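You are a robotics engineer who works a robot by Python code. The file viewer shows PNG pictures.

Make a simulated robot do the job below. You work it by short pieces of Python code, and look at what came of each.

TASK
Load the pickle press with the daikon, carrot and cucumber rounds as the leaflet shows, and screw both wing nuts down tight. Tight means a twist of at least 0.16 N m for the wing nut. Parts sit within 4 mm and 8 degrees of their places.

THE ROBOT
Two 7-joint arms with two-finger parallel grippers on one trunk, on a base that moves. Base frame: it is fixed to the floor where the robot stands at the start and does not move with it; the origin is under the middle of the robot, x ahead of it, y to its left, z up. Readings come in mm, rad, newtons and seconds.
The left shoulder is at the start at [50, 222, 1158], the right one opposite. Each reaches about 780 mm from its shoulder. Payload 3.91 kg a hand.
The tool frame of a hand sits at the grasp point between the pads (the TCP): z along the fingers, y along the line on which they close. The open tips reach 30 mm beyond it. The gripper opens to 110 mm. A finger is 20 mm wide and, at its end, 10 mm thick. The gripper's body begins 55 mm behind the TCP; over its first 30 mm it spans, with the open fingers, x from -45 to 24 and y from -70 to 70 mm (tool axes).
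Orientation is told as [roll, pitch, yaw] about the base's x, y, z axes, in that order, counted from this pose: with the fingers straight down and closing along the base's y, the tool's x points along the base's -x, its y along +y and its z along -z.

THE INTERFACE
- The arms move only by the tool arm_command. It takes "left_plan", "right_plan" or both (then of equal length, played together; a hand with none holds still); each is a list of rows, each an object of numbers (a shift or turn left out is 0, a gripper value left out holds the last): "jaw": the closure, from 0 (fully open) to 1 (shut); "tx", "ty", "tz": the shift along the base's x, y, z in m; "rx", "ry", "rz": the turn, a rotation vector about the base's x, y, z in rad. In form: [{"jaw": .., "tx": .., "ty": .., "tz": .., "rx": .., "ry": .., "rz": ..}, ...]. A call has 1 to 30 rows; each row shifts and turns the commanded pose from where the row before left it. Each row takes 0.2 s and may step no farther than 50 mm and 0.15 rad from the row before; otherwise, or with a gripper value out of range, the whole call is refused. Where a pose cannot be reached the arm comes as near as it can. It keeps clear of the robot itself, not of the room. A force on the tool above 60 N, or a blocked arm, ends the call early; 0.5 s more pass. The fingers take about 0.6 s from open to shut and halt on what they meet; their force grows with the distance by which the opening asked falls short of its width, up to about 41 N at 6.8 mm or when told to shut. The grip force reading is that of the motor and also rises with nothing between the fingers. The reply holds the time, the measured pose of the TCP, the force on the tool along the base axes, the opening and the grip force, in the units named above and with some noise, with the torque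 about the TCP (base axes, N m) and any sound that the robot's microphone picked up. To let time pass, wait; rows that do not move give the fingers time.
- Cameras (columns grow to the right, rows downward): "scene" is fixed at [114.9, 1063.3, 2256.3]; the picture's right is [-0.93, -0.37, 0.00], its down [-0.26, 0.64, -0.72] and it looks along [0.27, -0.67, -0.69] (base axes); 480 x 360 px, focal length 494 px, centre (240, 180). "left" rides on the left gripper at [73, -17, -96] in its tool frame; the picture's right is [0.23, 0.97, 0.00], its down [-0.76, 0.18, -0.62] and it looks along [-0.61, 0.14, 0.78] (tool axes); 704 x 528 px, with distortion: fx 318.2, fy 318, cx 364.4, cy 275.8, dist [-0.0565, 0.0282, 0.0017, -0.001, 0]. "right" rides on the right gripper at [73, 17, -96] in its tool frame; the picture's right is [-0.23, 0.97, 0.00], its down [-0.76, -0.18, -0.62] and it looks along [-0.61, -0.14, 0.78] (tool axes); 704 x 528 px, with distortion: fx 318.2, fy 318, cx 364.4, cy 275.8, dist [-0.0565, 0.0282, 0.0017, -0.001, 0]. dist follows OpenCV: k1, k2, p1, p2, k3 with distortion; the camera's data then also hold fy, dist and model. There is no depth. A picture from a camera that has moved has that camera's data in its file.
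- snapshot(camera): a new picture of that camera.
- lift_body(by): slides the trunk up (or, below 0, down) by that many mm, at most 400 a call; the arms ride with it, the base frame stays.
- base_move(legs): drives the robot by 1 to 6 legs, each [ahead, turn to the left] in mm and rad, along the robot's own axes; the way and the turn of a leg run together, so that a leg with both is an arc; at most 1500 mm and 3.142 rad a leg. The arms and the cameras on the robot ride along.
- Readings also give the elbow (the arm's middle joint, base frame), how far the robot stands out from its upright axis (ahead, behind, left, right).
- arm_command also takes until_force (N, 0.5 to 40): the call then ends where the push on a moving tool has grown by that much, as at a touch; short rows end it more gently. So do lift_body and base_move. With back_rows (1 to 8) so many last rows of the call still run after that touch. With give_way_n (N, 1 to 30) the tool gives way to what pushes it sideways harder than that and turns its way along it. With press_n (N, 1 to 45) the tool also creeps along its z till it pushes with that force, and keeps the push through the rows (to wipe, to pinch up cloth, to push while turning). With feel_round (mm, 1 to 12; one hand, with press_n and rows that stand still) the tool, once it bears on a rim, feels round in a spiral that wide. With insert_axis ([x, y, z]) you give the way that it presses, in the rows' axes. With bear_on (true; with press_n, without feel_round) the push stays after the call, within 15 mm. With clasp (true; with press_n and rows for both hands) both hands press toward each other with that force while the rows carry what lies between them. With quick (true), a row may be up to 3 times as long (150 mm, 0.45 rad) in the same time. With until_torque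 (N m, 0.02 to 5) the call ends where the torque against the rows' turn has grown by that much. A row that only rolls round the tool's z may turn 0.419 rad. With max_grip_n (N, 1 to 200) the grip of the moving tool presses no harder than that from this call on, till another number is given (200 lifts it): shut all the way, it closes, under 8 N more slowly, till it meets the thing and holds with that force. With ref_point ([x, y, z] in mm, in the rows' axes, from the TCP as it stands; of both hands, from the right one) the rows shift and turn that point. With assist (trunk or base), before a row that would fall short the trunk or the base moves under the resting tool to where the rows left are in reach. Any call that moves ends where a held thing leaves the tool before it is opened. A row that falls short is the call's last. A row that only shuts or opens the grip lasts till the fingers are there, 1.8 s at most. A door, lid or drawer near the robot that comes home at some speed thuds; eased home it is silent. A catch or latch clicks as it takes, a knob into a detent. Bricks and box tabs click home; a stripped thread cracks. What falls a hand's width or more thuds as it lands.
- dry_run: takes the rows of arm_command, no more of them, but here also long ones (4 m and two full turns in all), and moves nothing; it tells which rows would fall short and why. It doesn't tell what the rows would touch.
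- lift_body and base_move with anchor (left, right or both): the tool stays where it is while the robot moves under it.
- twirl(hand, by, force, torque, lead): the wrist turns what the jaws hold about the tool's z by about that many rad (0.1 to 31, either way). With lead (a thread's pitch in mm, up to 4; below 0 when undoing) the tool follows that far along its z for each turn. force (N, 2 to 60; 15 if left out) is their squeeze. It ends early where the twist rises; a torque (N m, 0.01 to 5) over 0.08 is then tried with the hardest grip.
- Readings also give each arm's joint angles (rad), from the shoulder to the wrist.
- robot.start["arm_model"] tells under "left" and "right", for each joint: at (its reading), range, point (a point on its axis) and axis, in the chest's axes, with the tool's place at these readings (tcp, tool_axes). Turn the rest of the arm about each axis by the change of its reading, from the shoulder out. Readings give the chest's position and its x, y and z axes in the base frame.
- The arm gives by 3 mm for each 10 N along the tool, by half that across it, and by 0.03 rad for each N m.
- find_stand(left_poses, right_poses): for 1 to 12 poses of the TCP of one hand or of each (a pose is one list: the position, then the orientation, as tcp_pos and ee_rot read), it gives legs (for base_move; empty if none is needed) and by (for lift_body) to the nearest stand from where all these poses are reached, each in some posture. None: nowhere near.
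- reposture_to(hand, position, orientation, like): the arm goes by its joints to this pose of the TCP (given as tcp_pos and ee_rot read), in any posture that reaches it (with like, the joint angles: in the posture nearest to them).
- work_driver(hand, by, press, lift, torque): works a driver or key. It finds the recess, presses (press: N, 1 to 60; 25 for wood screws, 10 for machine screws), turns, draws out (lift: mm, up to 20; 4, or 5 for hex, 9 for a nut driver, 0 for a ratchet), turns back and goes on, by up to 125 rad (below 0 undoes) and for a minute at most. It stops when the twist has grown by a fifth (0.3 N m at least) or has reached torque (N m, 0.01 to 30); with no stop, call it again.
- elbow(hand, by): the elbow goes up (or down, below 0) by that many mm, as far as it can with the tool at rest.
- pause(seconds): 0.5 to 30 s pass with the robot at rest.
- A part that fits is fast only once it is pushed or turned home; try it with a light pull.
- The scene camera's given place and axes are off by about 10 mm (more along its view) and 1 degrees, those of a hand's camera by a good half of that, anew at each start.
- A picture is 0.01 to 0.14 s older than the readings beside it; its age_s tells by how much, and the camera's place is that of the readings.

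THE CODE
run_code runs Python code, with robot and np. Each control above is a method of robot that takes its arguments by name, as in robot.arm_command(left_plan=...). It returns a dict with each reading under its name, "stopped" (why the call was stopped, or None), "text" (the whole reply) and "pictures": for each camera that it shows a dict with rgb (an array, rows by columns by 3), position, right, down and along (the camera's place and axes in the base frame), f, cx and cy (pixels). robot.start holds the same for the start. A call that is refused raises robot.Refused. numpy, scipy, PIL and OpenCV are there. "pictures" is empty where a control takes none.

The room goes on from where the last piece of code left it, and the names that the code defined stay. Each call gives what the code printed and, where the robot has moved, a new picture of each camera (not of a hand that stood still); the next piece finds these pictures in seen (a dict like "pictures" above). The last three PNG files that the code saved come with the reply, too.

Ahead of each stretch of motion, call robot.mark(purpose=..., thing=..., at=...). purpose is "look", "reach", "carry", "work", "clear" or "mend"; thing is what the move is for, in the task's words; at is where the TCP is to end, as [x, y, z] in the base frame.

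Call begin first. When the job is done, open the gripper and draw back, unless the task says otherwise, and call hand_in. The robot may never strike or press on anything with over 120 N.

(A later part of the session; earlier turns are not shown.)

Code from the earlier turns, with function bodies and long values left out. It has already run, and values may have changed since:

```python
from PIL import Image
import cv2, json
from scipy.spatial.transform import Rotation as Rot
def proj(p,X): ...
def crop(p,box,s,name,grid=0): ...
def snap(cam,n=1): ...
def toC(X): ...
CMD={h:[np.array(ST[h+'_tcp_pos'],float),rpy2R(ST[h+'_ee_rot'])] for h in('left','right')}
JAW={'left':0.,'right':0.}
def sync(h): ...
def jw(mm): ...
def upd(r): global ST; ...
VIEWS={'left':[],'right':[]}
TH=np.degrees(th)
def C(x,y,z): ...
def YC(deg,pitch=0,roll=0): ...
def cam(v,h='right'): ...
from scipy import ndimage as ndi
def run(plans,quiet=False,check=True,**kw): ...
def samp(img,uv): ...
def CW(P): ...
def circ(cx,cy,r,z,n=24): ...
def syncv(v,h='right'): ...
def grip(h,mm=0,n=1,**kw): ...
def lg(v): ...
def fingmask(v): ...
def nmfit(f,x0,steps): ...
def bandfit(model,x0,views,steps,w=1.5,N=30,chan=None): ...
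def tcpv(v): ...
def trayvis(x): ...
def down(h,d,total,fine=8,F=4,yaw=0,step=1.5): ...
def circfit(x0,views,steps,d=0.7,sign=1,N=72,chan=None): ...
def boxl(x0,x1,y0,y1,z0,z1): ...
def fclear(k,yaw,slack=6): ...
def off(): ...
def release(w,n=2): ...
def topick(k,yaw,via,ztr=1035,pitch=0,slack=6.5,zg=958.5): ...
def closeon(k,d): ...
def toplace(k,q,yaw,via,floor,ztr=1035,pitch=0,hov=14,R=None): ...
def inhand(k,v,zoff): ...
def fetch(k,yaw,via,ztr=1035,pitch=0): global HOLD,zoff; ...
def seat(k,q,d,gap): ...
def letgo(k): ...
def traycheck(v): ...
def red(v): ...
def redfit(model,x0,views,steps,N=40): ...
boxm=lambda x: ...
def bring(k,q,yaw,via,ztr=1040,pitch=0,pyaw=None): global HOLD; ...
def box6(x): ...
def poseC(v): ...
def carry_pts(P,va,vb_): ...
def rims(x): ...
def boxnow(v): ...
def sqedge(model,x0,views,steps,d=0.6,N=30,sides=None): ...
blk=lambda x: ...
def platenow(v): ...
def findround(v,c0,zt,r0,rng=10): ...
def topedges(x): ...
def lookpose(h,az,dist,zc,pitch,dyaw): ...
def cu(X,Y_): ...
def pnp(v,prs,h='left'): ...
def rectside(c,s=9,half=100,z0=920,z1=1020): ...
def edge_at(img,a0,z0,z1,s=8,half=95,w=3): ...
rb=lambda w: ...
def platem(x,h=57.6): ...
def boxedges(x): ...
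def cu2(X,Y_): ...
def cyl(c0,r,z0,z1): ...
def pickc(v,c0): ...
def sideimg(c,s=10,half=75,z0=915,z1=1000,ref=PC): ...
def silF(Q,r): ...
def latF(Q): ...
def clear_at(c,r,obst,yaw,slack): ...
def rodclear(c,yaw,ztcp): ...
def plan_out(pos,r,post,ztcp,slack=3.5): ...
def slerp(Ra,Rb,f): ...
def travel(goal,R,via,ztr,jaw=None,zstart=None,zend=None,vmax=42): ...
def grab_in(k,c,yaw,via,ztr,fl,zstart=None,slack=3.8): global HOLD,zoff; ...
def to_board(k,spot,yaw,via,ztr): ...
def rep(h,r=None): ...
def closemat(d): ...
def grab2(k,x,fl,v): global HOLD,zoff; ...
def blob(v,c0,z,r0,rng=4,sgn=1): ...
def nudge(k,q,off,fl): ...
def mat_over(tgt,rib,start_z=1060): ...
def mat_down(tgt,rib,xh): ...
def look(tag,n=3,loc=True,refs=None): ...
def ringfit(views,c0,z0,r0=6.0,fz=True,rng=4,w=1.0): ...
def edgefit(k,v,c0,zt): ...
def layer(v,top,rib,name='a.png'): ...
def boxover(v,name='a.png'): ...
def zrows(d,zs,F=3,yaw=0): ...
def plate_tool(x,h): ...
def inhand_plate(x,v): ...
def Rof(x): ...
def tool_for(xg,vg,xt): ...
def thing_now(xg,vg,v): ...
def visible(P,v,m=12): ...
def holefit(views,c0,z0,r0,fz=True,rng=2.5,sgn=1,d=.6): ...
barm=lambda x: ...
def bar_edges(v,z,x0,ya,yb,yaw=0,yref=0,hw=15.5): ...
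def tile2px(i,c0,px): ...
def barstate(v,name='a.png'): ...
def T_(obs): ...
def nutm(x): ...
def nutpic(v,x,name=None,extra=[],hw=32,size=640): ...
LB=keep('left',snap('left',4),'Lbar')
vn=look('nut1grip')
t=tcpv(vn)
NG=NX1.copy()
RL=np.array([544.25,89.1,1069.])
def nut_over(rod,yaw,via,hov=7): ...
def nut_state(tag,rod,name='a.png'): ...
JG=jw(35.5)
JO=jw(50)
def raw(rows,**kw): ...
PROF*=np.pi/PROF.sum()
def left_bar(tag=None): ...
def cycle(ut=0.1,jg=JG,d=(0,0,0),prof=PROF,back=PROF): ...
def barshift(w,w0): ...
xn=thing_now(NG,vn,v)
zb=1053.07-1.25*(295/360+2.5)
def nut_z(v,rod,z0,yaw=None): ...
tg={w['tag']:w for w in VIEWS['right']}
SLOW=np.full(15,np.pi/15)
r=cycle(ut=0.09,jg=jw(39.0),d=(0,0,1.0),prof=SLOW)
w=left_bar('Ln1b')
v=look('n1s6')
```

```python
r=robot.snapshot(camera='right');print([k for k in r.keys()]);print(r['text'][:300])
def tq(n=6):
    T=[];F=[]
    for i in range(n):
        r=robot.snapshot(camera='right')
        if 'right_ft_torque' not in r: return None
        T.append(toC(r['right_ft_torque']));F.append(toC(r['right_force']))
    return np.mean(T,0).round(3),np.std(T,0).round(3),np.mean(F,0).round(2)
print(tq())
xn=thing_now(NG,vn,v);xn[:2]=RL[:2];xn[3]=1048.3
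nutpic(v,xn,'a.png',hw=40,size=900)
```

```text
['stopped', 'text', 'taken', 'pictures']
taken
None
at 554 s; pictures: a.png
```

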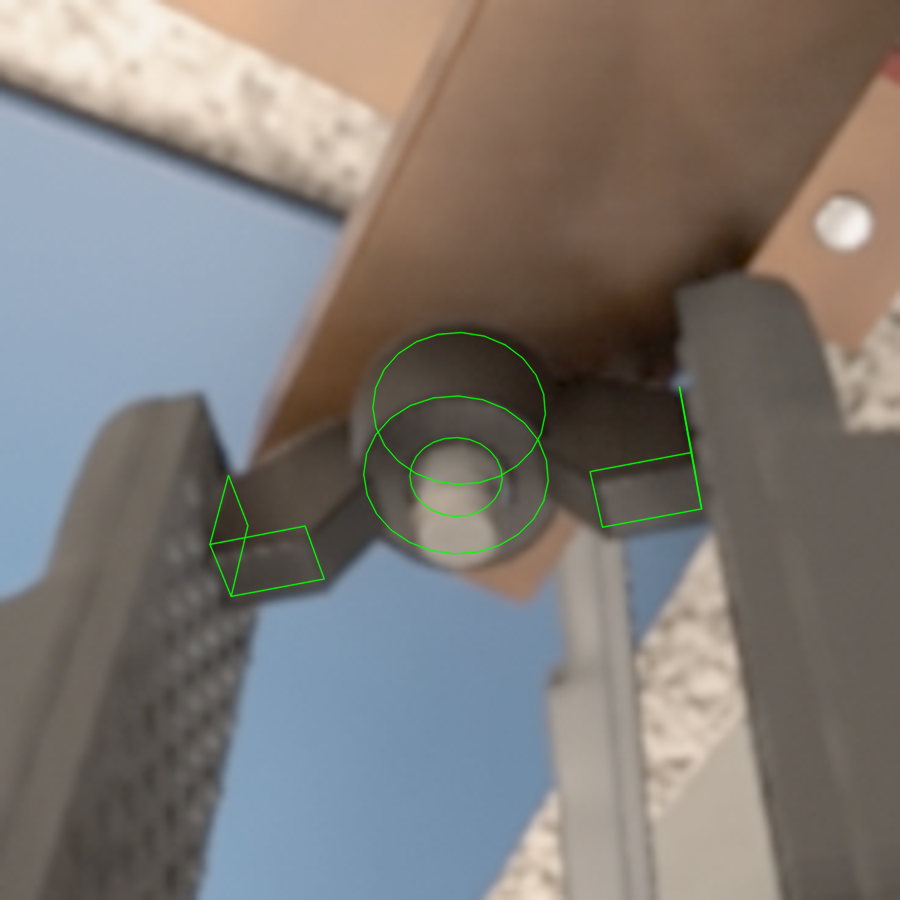

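```python
r=upd(robot.pause(seconds=1.0));print([l for l in r['text'].split('\n') if 'right_f' in l or 'mean' in l]);rep('right')
```

```text
['left_mean force: [0.26, -0.31, -0.06]', 'right_force: [-1.0, 2.7, -0.2]', 'right_mean force: [-1.12, 2.75, -0.06]', 'right_ft_torque: [0.01, -0.03, 0.02]', 'right_finger_force: 11.6']
right: t=555.2 tcpC=[544.7, 90.3, 1082.7] rotC=[-0.1, -0.3, 130.0] FC=[-1.6, 2.4, -0.2] TC=[0.02, -0.03, 0.02] w=41.2 gf=11.6 q7=2.464 elbC=[531.0, -195.0, 1230.0] stop=
at 555 s; pictures: scene
```

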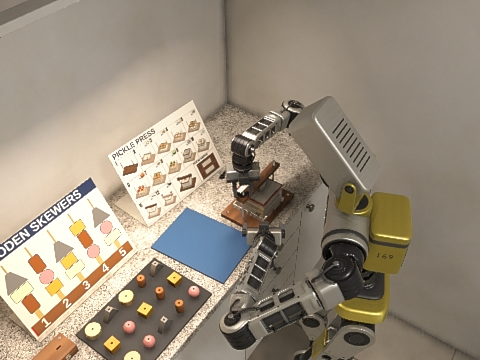

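```python
tg={w['tag']:w for w in VIEWS['right']}
ws=[tg[n] for n in ('nut1grip','barin','bardown','K3down','plate2down2','nut1touch2')]
for w in ws: print(w['tag'],holefit([w],(746,-60),921.6,4.2,fz=False,d=.5,rng=6))
x,s_=holefit(ws,(746,-60),921.6,4.2,fz=False,d=.5,rng=6);print(x,s_)
def wingfit(ws,x0):
    def f(x):
        xx=[x[0],x[1],x[2],x0[3],0,0];R=Rof(xx);o=np.array([x[0],x[1],x0[3]]);t=0
        ys=np.r_[np.arange(13,20,1.),-np.arange(13,20,1.)]
        for w in ws:
            c=cam(w);cp=R.T@(toC(c['position'])-o);sd=-np.sign(cp[0])
            A=np.c_[sd*2.3+0*ys,ys,19.5+0*ys];B=np.c_[sd*3.9+0*ys,ys,19.5+0*ys]
            t+=np.tanh((samp(lg(w),proj(c,CW(B@R.T+o)))-samp(lg(w),proj(c,CW(A@R.T+o))))/.8).mean()
        return t/len(ws)
    a=max((f([x0[0],x0[1],a]),a) for a in np.arange(-40,40,1.))[1];return nmfit(f,[x0[0],x0[1],a],[0,0,1])
xw,s_=wingfit([tg[n] for n in('nut1grip','bardown','K3down','plate2down2','nut1touch2')],[x[0],x[1],0,909.8]);print(xw,s_)
NX2=np.array([x[0],x[1],xw[2],909.8,0,0])
Image.fromarray(np.hstack([nutpic(tg[n],NX2,size=480) for n in('nut1grip','bardown','nut1touch2')])).save('a.png')
```

```text
nut1grip (array([747.37, -63.48,   3.85, 921.6 ]), 0.8196)
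barin (array([747.44, -63.5 ,   3.84, 921.6 ]), 0.7876)
bardown (array([747.1 , -63.21,   3.56, 921.6 ]), 0.6025)
K3down (array([747.06, -63.14,   3.37, 921.6 ]), 0.5673)
plate2down2 (array([747.37, -63.17,   3.69, 921.6 ]), 0.7113)
nut1touch2 (array([747.17, -63.11,   3.61, 921.6 ]), 0.6773)
[747.3  -63.31   3.73 921.6 ] 0.6801
[747.3  -63.31   6.59] 0.5133
at 555 s; pictures: a.png
```

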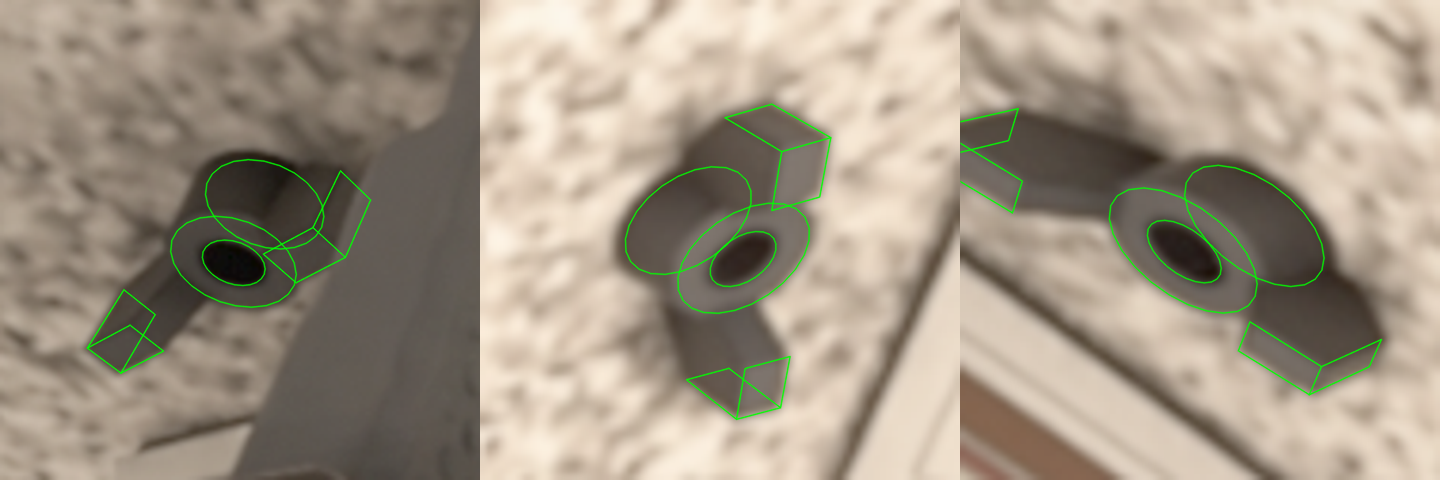

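```python
def spin_go(pts,yaws,jaws,vmax=42,wmax=0.3,blend=22,**kw):
    """vertical hand; yaws in degrees, unwrapped, one per waypoint (first = present)"""
    P=np.array([toC(CMD['right'][0])]+[np.array(p,float) for p in pts]);Yw=np.radians(yaws);J=[JAW['right']]+list(jaws);m=len(pts)
    Ls=np.array([max(np.linalg.norm(P[i+1]-P[i])/vmax,abs(Yw[i+1]-Yw[i])/wmax,1e-3) for i in range(m)]);cum=np.r_[0,np.cumsum(Ls)]
    lin=lambda s:np.array([np.interp(s,cum,P[:,k]) for k in range(3)])
    def at(s):
        p=lin(s)
        for k in range(1,m):
            d0=np.linalg.norm(P[k]-P[k-1]);d1=np.linalg.norm(P[k+1]-P[k]);b0=min(blend,d0/2)/d0*Ls[k-1];b1=min(blend,d1/2)/d1*Ls[k]
            if cum[k]-b0<s<cum[k]+b1: t=(s-cum[k]+b0)/(b0+b1);p=(1-t)**2*lin(cum[k]-b0)+2*t*(1-t)*P[k]+t*t*lin(cum[k]+b1)
        return p
    N=int(np.ceil(cum[-1]+1.3));w=np.ones(N);w[0]=.6;w[-1]=.35;w[-2]=.8;ss=np.cumsum(w)/w.sum()*cum[-1]
    R0_=CMD['right'][1];plan=[(C(*at(s)),Rot.from_rotvec([0,0,np.interp(s,cum,Yw)-Yw[0]]).as_matrix()@R0_,float(np.interp(s,cum,J))) for s in ss]
    print('rows',N);return run({'right':plan},**kw)
VN1=v
robot.mark(purpose="clear",thing="wing nut",at=(CMD['right'][0]+[0,0,45]).tolist())
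syncv(v);release(50,n=1)
robot.mark(purpose="reach",thing="wing nut",at=C(*NX2[:2],945).tolist())
p=toC(CMD['right'][0]);y0=np.degrees(np.arctan2(-poseC(v)[1][0,1],poseC(v)[1][1,1]))-360;print(y0)
r=spin_go([(p[0],p[1],1128),(NX2[0],NX2[1],1110),(NX2[0],NX2[1],1040),(NX2[0],NX2[1],968)],[y0,y0,-25,6.6,6.6],[JO,jw(52),jw(52),jw(52)]);assert not r['bad']
v=look('nut2in');t=tcpv(v);x,s_=holefit([v],NX2[:2],921.6,4,fz=False,d=.5,rng=1.6);print(t,x,s_)
nutpic(v,NX2,'a.png',size=800)
```

```text
-229.7948932371123
rows 18
Traceback (most recent call last):
  File "code182", line 20, in <module>
    r=spin_go([(p[0],p[1],1128),(NX2[0],NX2[1],1110),(NX2[0],NX2[1],1040),(NX2[0],NX2[1],968)],[y0,y0,-25,6.6,6.6],[JO,jw(52),jw(52),jw(52)]);assert not r['bad']
  File "code182", line 14, in spin_go
    print('rows',N);return run({'right':plan},**kw)
                           ~~~^^^^^^^^^^^^^^^^^^^^^
  File "code24", line 11, in run
    r=robot.arm_command(**rows,**kw); upd(r)
Refused: row 2 steps farther than a row can; nothing moved
at 556 s; pictures: scene, right
```

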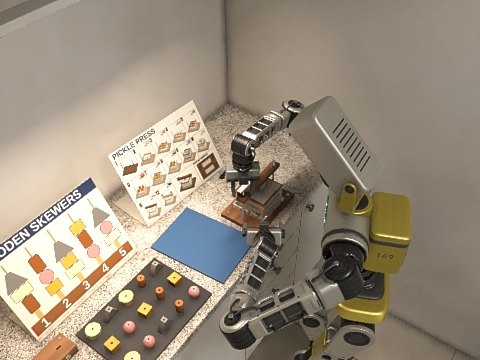

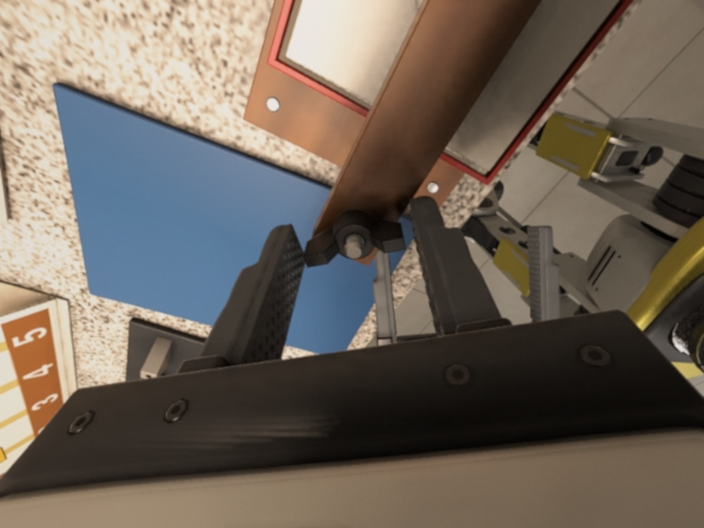

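```python
p=toC(CMD['right'][0])
r=spin_go([(p[0],p[1],1128),(NX2[0],NX2[1],1095),(NX2[0],NX2[1],968)],[y0,y0+22,-45,6.6],[JO,jw(52),jw(52)],wmax=0.146);assert not r['bad']
v=look('nut2in');t=tcpv(v);x,s_=holefit([v],NX2[:2],921.6,4,fz=False,d=.5,rng=1.6);print(t,x,s_)
nutpic(v,NX2,'a.png',size=800)
```

```text
rows 30
right: t=561.9 tcpC=[747.8, -62.9, 966.7] rotC=[-0.1, -0.1, 6.9] FC=[-0.5, -0.8, -0.5] TC=[0.01, 0.0, -0.03] w=52.1 gf=0.1 q7=-2.562 elbC=[514.0, -233.0, 1176.0] stop=
located 302 dT C [-0.89 -0.02  1.5 ] dR [-0.03  0.01  0.05] res 0.22
[746.93 -62.92 968.2 ] [747.33 -63.33   4.16 921.6 ] 0.7682
at 562 s; pictures: scene, right, a.png
```

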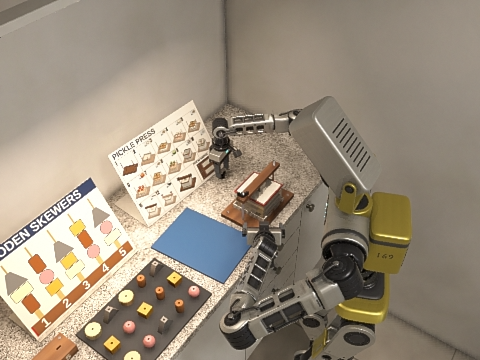

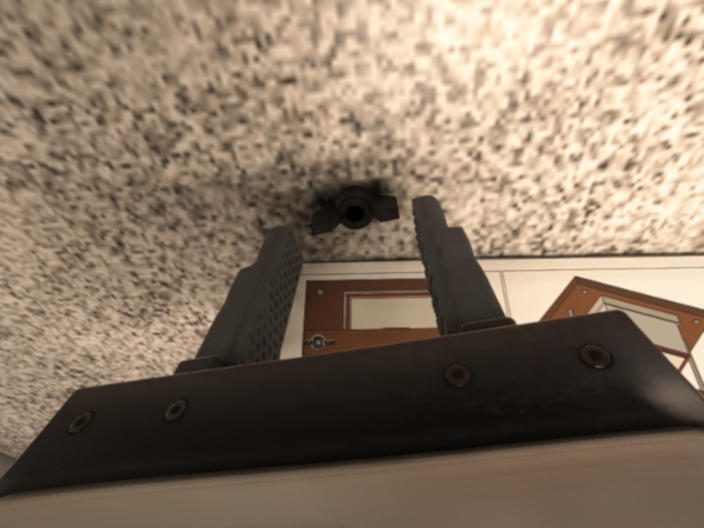

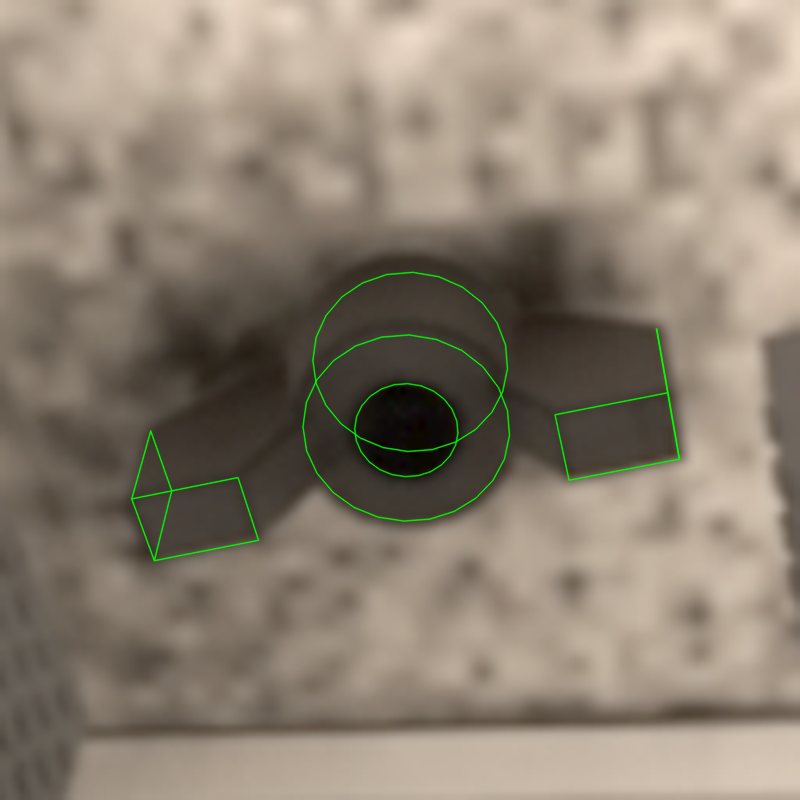

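```python
syncv(v);p,R=CMD['right'];NX2[:2]=[747.3,-63.3];g=C(*NX2[:2],945.3);Rn=YC(6.6)
r=run({'right':[(p+(g-p)*[1,1,.4],Rn,jw(51)),(p+(g-p)*[1,1,.85],Rn,jw(49)),(g,Rn,jw(47))]},quiet=True);assert not r['bad']
r=grip('right',35.5,n=1)
if r['right_finger_force']<15: r=grip('right',35.5)
assert 39<r['right_grip_width']<43 and r['right_finger_force']>20
NG1,vn1=NG.copy(),vn
vn=look('nut2grip');t=tcpv(vn);syncv(vn);x,s_=holefit([vn],NX2[:2],921.6,4,fz=False,d=.5,rng=1.6);print(t,x,s_)
NG=NX2.copy();NG[:2]=x[:2]-0.15*np.array([1,.1]);tt,Rt_=poseC(vn);print('nut in tool',Rt_.T@(np.array([NG[0],NG[1],NG[3]])-tt),'tool axis',np.degrees(Rt_[:2,2]))
RR=np.array([543.3,-110.7,1069.])
nut_over(RR,33,(650,-95),hov=8)
v,xn=nut_state('nut2over',RR)
w=snap('left',4);crop(np.rot90(w['rgb'],2).copy(),(360,190,460,270),9,'b.png')
```

```text
right: t=563.9 tcpC=[748.5, -63.7, 944.7] rotC=[0.0, -0.1, 6.4] FC=[1.0, 0.0, -0.6] TC=[0.01, -0.02, 0.0] w=41.2 gf=32.7 q7=-2.559 elbC=[515.0, -231.0, 1172.0] stop=
located 239 dT C [-1.83  1.11  1.16] dR [-0.02 -0.06 -0.01] res 0.2
[746.68 -62.54 945.86] [747.55 -62.73   4.18 921.6 ] 0.8216
nut in tool [-0.58 -0.27 36.06] tool axis [0.18 0.  ]
goal [ 542.57 -110.84 1105.06]
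right: t=566.6 tcpC=[544.1, -111.4, 1111.4] rotC=[0.4, -0.2, 32.6] FC=[-0.7, 0.3, 0.4] TC=[-0.01, -0.02, 0.02] w=40.7 gf=32.1 q7=-2.59 elbC=[406.0, -355.0, 1222.0] stop=
["right joints allow a turn about the tool's z of: [5.585, -0.349]"]
located 960 dT C [-0.3  -0.05 -0.03] dR [-0.01  0.06 -0.04] res 0.16
nut [ 544.39 -111.08   32.69 1075.31    0.43    0.01] bore fit [0.85 0.15] 0.6938 | nut-rod [ 1.09 -0.38] gap 6.30821042445109
at 567 s; pictures: scene, right, a.png, b.png
```

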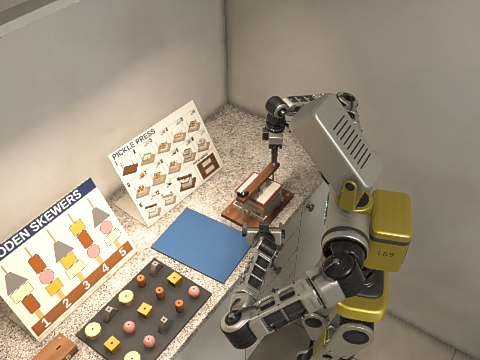

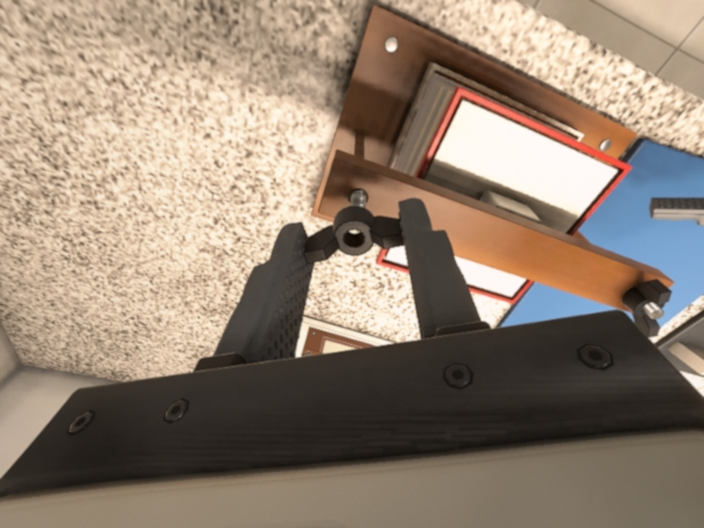

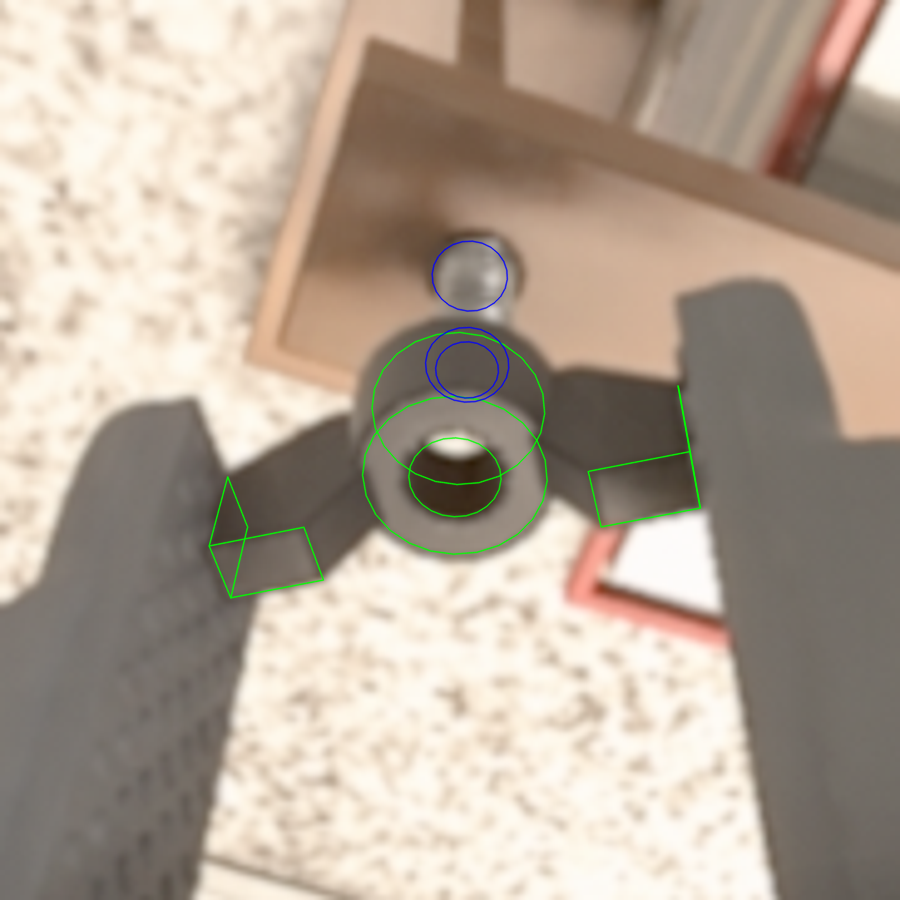

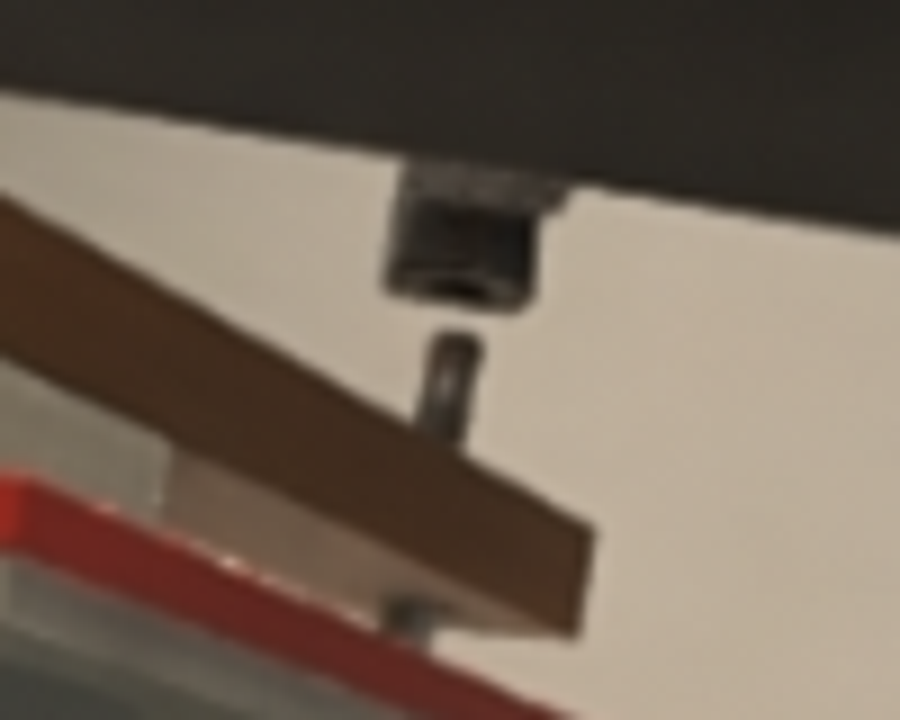

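```python
r=zrows((-1.3,0.7),[0.3,2,4,5.5,7,8.5,10.5,13,15.5,18,19.5,20.5,21.5,22.5,23.5,24.5],F=3.5)
v,xn=nut_state('nut2touch',RR)
w=snap('left',4);crop(np.rot90(w['rgb'],2).copy(),(360,190,460,270),9,'b.png')
```

```text
right: t=570.3 tcpC=[542.0, -110.8, 1089.1] rotC=[0.3, -0.2, 32.4] FC=[-0.1, 0.3, 0.4] TC=[0.0, -0.02, -0.02] w=40.7 gf=32.2 q7=-2.592 elbC=[402.0, -356.0, 1224.0] stop=stopped in row 16 (right hand): the force on the tool changed by as much as
located 893 dT C [0.47 0.45 0.94] dR [0.02 0.02 0.07] res 0.16
nut [ 543.12 -109.99   32.63 1053.98    0.33   -0.04] bore fit [ 2.12 -3.73] 0.5461 | nut-rod [-0.18  0.71] gap -15.017423763924853
at 570 s; pictures: scene, right, a.png, b.png
```

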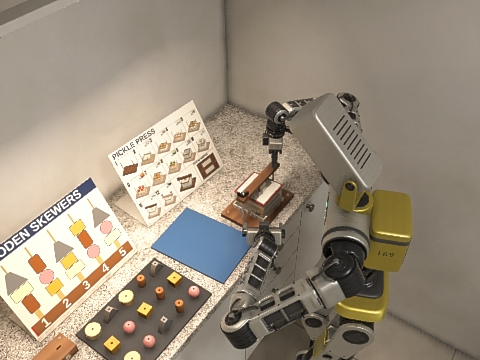

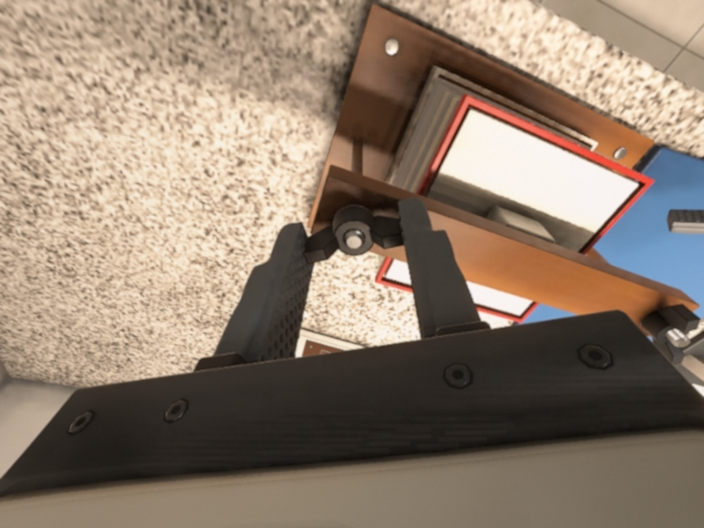

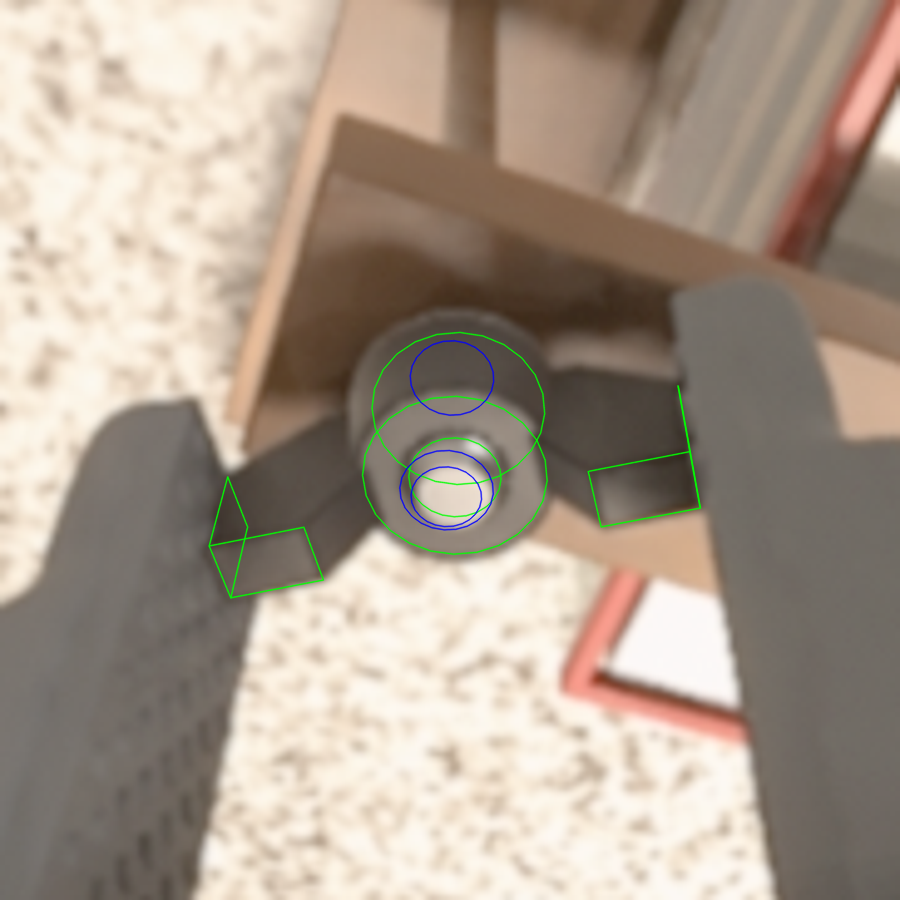

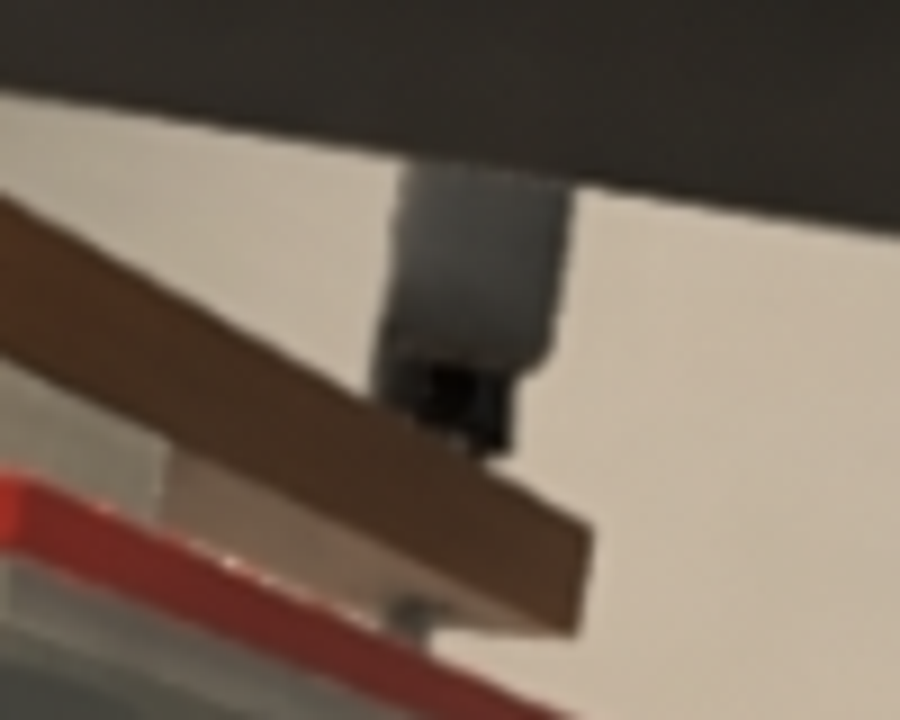

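```python
robot.mark(purpose="work",thing="wing nut",at=C(RR[0],RR[1],1083).tolist())
z_a=nut_z(v,RR,1054.5);print(z_a)
rows=[dict(jaw=JG)]*2+[dict(rz=-0.15),dict(rz=-0.25)]+[dict(rz=-0.35)]*13+[dict(rz=-0.2)]+[dict(rz=0.)]*2
r=raw(rows,press_n=4,until_torque=0.15)
v=look('nut2turn');print(tcpv(v),'nut bottom',tcpv(v)[2]-36.06,nut_z(v,RR,1053.5));xn=thing_now(NG,vn,v)
nutpic(v,xn,'a.png',extra=[(CW(circ(*RR[:2],r_,z_)),(0,0,255)) for r_,z_ in((3,RR[2]),(4,RR[2]-1))],hw=40,size=900);print(xn)
w=snap('left',4);crop(np.rot90(w['rgb'],2).copy(),(360,190,460,270),9,'b.png')
```

```text
(array([1054.75, 1054.7 ]), np.float64(1054.72), array([-0.34,  0.69]), 0.5851)
right: t=574.6 tcpC=[541.8, -110.5, 1089.0] rotC=[0.1, 0.1, 97.3] FC=[2.9, 0.8, 3.5] TC=[0.01, -0.03, 0.02] w=40.7 gf=32.4 q7=2.564 elbC=[404.0, -356.0, 1212.0] stop=
located 571 dT C [0.72 0.05 0.13] dR [ 0.04 -0.07  0.07] res 0.22
[ 542.56 -110.44 1089.13] nut bottom 1053.069056789739 (array([1053.95, 1053.8 ]), np.float64(1053.87), array([-0.58,  0.83]), 0.6685)
[ 542.76 -109.83   97.55 1053.07    0.01    0.18]
at 575 s; pictures: scene, right, a.png, b.png
```

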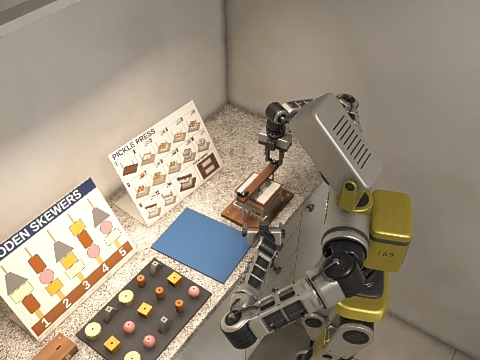

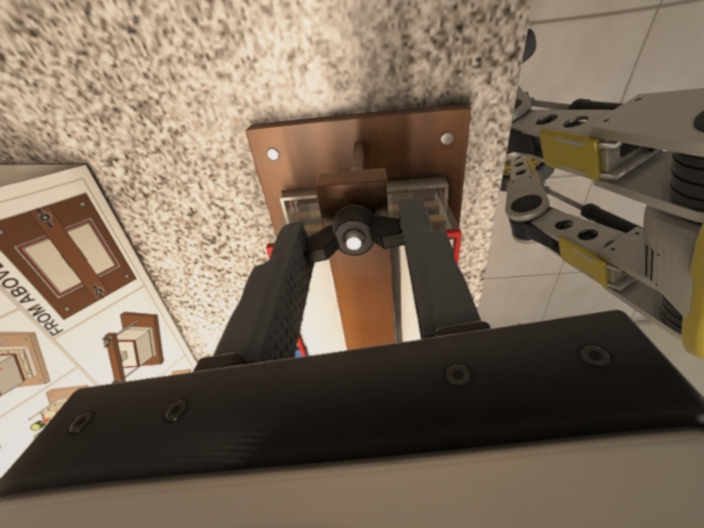

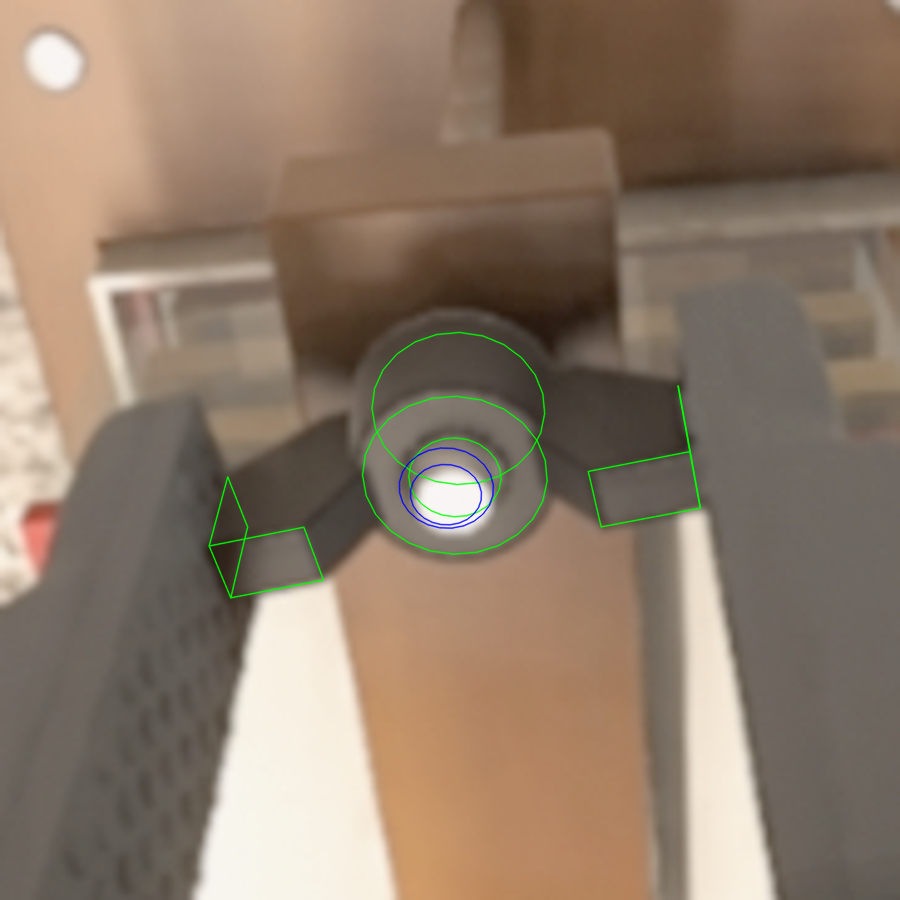

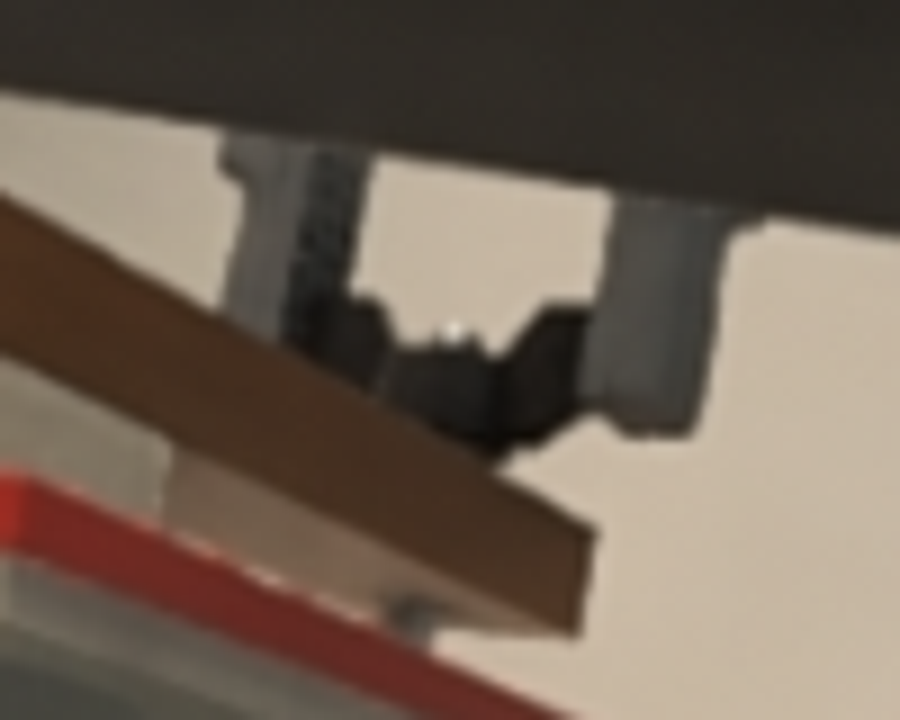

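```python
for i in range(5):
    r=cycle(d=(.2,0.1,1.6) if i==0 else (0,0,.2))
    if r['stopped']: break
v=look('n2s5');print(tcpv(v),nut_z(v,RR,1050.5))
w=left_bar('Ln2');crop(np.rot90(w['rgb'],2).copy(),(360,190,460,270),9,'b.png');print('bar end, box corner, block:',barshift(w,LB))
```

```text
right: t=580.4 tcpC=[543.3, -109.7, 1088.7] rotC=[0.3, -0.2, 97.4] FC=[2.0, 2.7, -0.7] TC=[-0.04, 0.01, 0.04] w=40.7 gf=31.9 q7=2.564 elbC=[406.0, -353.0, 1212.0] stop=
right: t=585.5 tcpC=[543.6, -111.3, 1087.7] rotC=[0.2, -0.1, 97.7] FC=[-0.0, 0.5, 0.0] TC=[0.01, -0.01, 0.04] w=40.7 gf=31.9 q7=2.559 elbC=[405.0, -356.0, 1213.0] stop=
right: t=590.9 tcpC=[543.7, -110.5, 1087.3] rotC=[0.4, -0.3, 97.6] FC=[0.0, -0.1, 0.2] TC=[0.01, 0.01, 0.09] w=40.7 gf=31.9 q7=2.559 elbC=[405.0, -356.0, 1213.0] stop=
right: t=596.1 tcpC=[543.6, -110.7, 1086.8] rotC=[0.1, -0.1, 97.4] FC=[3.2, 1.5, 0.6] TC=[0.01, 0.02, 0.06] w=41.2 gf=32.0 q7=2.562 elbC=[401.0, -351.0, 1210.0] stop=
right: t=601.5 tcpC=[542.8, -111.2, 1085.9] rotC=[0.2, -0.1, 97.7] FC=[2.3, 1.5, 0.2] TC=[0.04, -0.06, 0.03] w=41.2 gf=31.7 q7=2.56 elbC=[405.0, -355.0, 1209.0] stop=
located 559 dT C [0.07 0.6  0.43] dR [-0.01 -0.   -0.02] res 0.25
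[ 542.9  -110.58 1086.33] (array([1051.45, 1049.85]), np.float64(1050.65), array([-0.31,  0.59]), 0.6804)
bar end, box corner, block: [[0.9300000071525574, 0.6700000166893005], [0.5400000214576721, -0.18000000715255737], [0.7599999904632568, -0.25]]
at 601 s; pictures: scene, b.png
```

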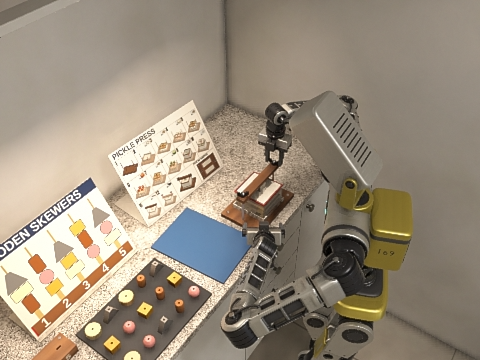

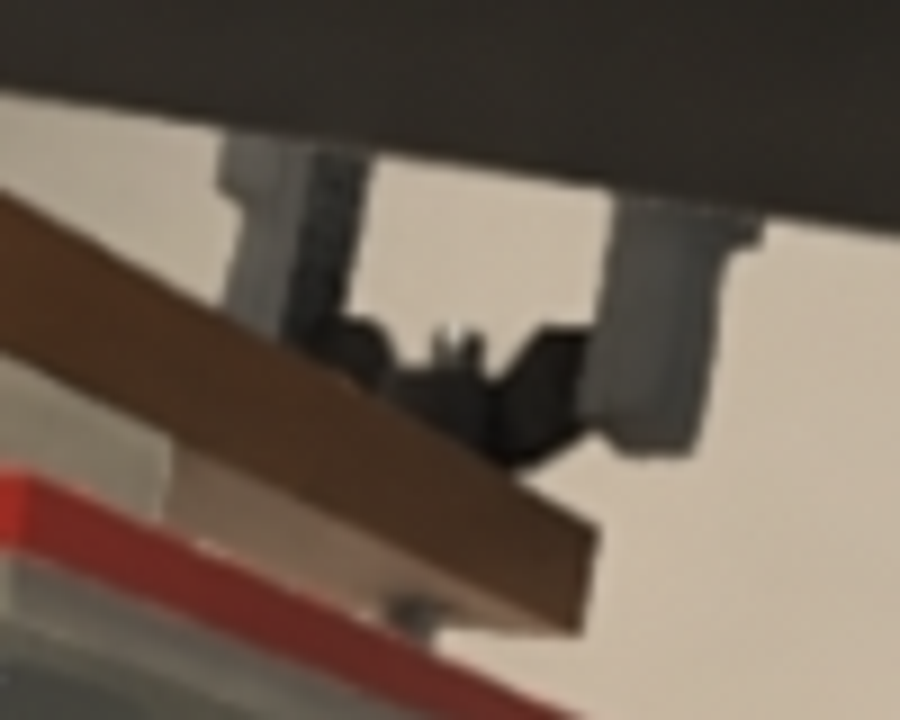

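```python
for i in range(3):
    r=cycle(ut=0.1,jg=jw(38.8),d=(.2 if i==0 else 0,.1 if i==0 else 0,0),prof=SLOW)
    w=left_bar('Ln2b');print('bar end, box corner, block:',barshift(w,LB))
    if r['stopped'] or toC(r['right_ft_torque'])[2]>0.12: break
print(r['stopped'])
v=look('n2s7');print(tcpv(v),nut_z(v,RR,1049.5))
crop(np.rot90(w['rgb'],2).copy(),(220,170,480,380),4,'b.png')
```

```text
right: t=608.1 tcpC=[542.9, -108.5, 1085.1] rotC=[0.2, -0.2, 97.3] FC=[2.4, 2.6, -0.2] TC=[0.01, -0.01, 0.03] w=41.4 gf=12.3 q7=2.564 elbC=[404.0, -358.0, 1209.0] stop=
bar end, box corner, block: [[0.9200000166893005, 0.8799999952316284], [0.33000001311302185, -0.07999999821186066], [0.4300000071525574, -0.25]]
right: t=612.7 tcpC=[543.0, -108.5, 1085.3] rotC=[0.3, 0.1, -130.2] FC=[-0.9, 0.7, 0.2] TC=[0.04, -0.04, -0.18] w=41.3 gf=15.1 q7=0.257 elbC=[404.0, -354.0, 1202.0] stop=stopped in row 17 (right hand): the torque grew by the amount asked; the co
bar end, box corner, block: [[0.3499999940395355, 0.14000000059604645], [-0.09000000357627869, 0.009999999776482582], [0.05000000074505806, -0.029999999329447746]]
stopped in row 17 (right hand): the torque grew by the amount asked; the commanded pose is now the measured one
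located 286 dT C [ 0.51 -1.19  0.21] dR [-0.05  0.01  0.06] res 0.17
[ 543.53 -109.65 1085.51] (array([1051.9, 1050.5]), np.float64(1051.2), array([0.91, 0.91]), 0.4074)
at 613 s; pictures: scene, right, b.png
```

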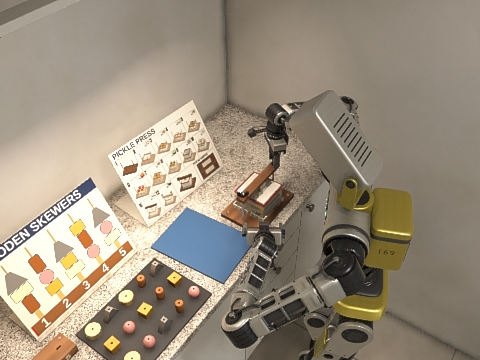

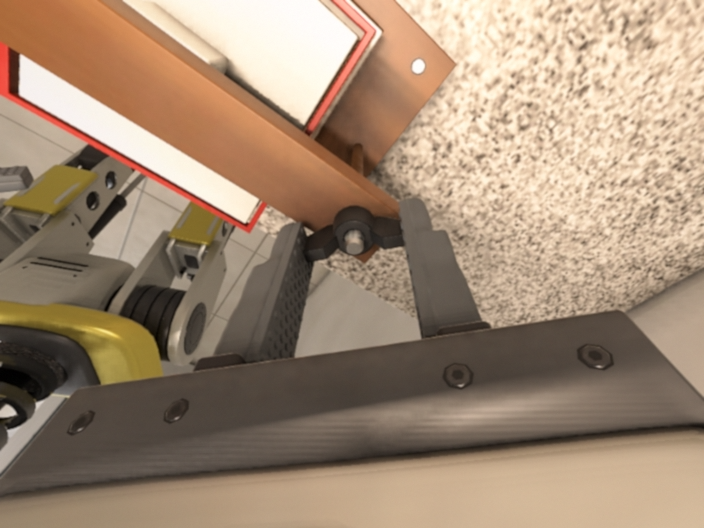

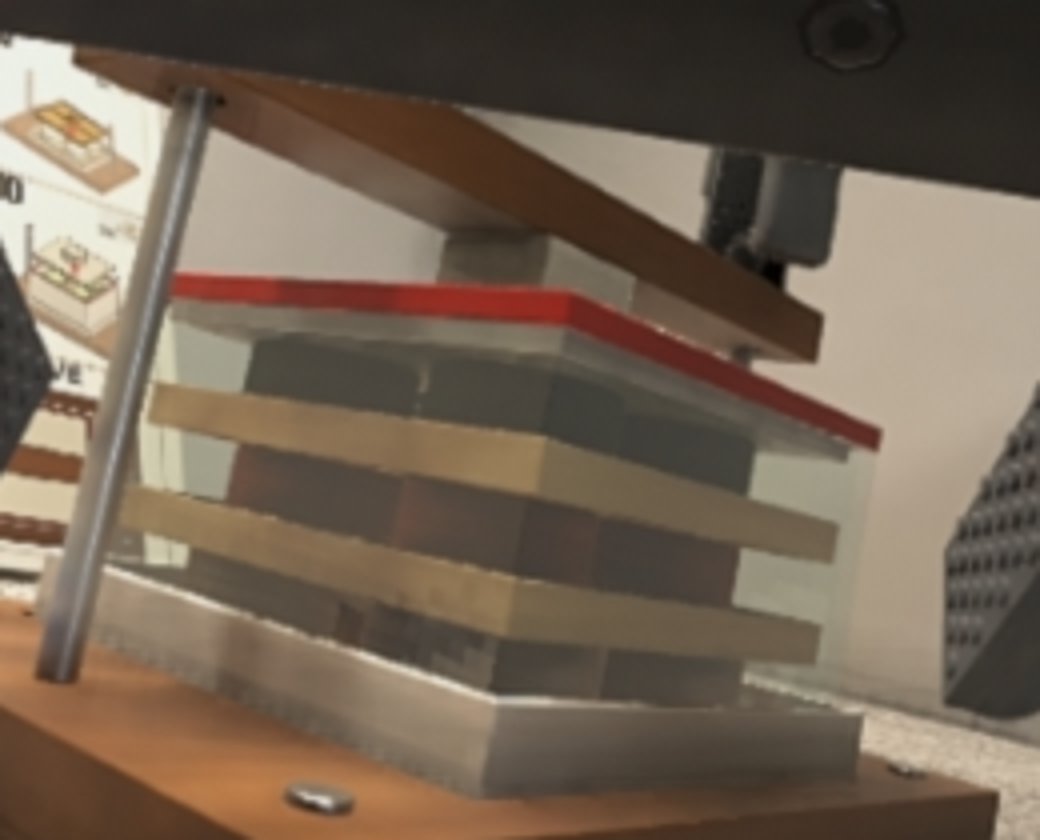

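```python
def tstep(a,jg=JG,still=2):
    r=upd(robot.arm_command(right_plan=[dict(rz=-a,jaw=jg)]+[dict(rz=0.)]*still));sync('right');JAW['right']=jg
    T=toC(r['right_ft_torque']);print(f"step {a:.3f} yaw {np.degrees(r['right_ee_rot'][2])-TH:.1f} q7 {r['right_joint angles'][6]} T {T.round(2)} F {toC(r['right_force']).round(1)} w {r['right_grip_width']} gf {r['right_finger_force']}",r['stopped'] or '',[l for l in r['text'].split('\n') if 'sound' in l or 'heard' in l]);return T[2]
T=tstep(0.02)
for i in range(4):
    if T>0.2: break
    T=tstep(0.03)
```

```text
step 0.020 yaw -130.3 q7 0.26 T [ 0.   -0.01  0.23] F [2.2 1.3 0.3] w 40.6 gf 31.7  []
at 613 s; pictures: scene
```

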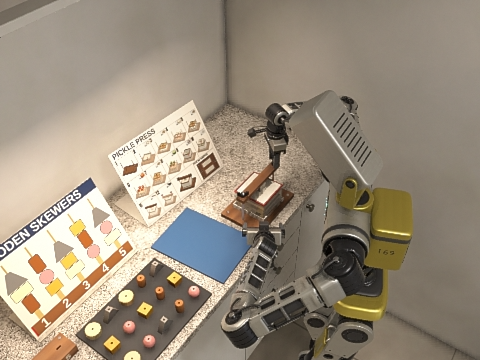

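```python
T=tstep(0.01)
for i in range(3):
    r=upd(robot.pause(seconds=0.5));print(toC(r['right_ft_torque']).round(2),r['right_joint angles'][6])
```

```text
step 0.010 yaw -130.9 q7 0.269 T [0.   0.04 0.21] F [ 1.8  0.9 -0.2] w 40.6 gf 31.9  []
[0.09 0.07 0.13] 0.269
[0.07 0.05 0.16] 0.269
[0.14 0.09 0.16] 0.269
at 616 s; pictures: scene
```

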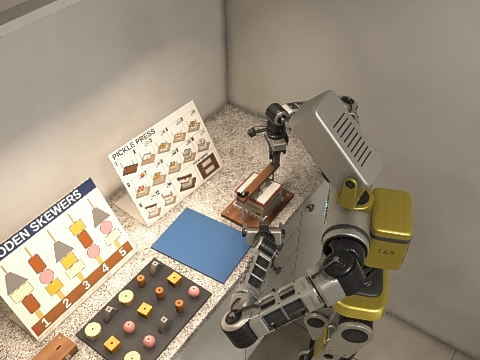

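```python
for i in range(5):
    T=tstep(0.08,still=1)
    if T>0.27: break
```

```text
step 0.080 yaw -135.3 q7 0.344 T [0.2  0.17 0.27] F [2.1 0.9 0.5] w 40.6 gf 31.9  []
step 0.080 yaw -139.7 q7 0.422 T [0.21 0.17 0.27] F [ 3.3  0.6 -0.8] w 40.6 gf 31.7  []
step 0.080 yaw -144.1 q7 0.499 T [0.24 0.18 0.31] F [2.6 0.4 0.6] w 40.6 gf 31.8  []
at 617 s; pictures: scene, right
```

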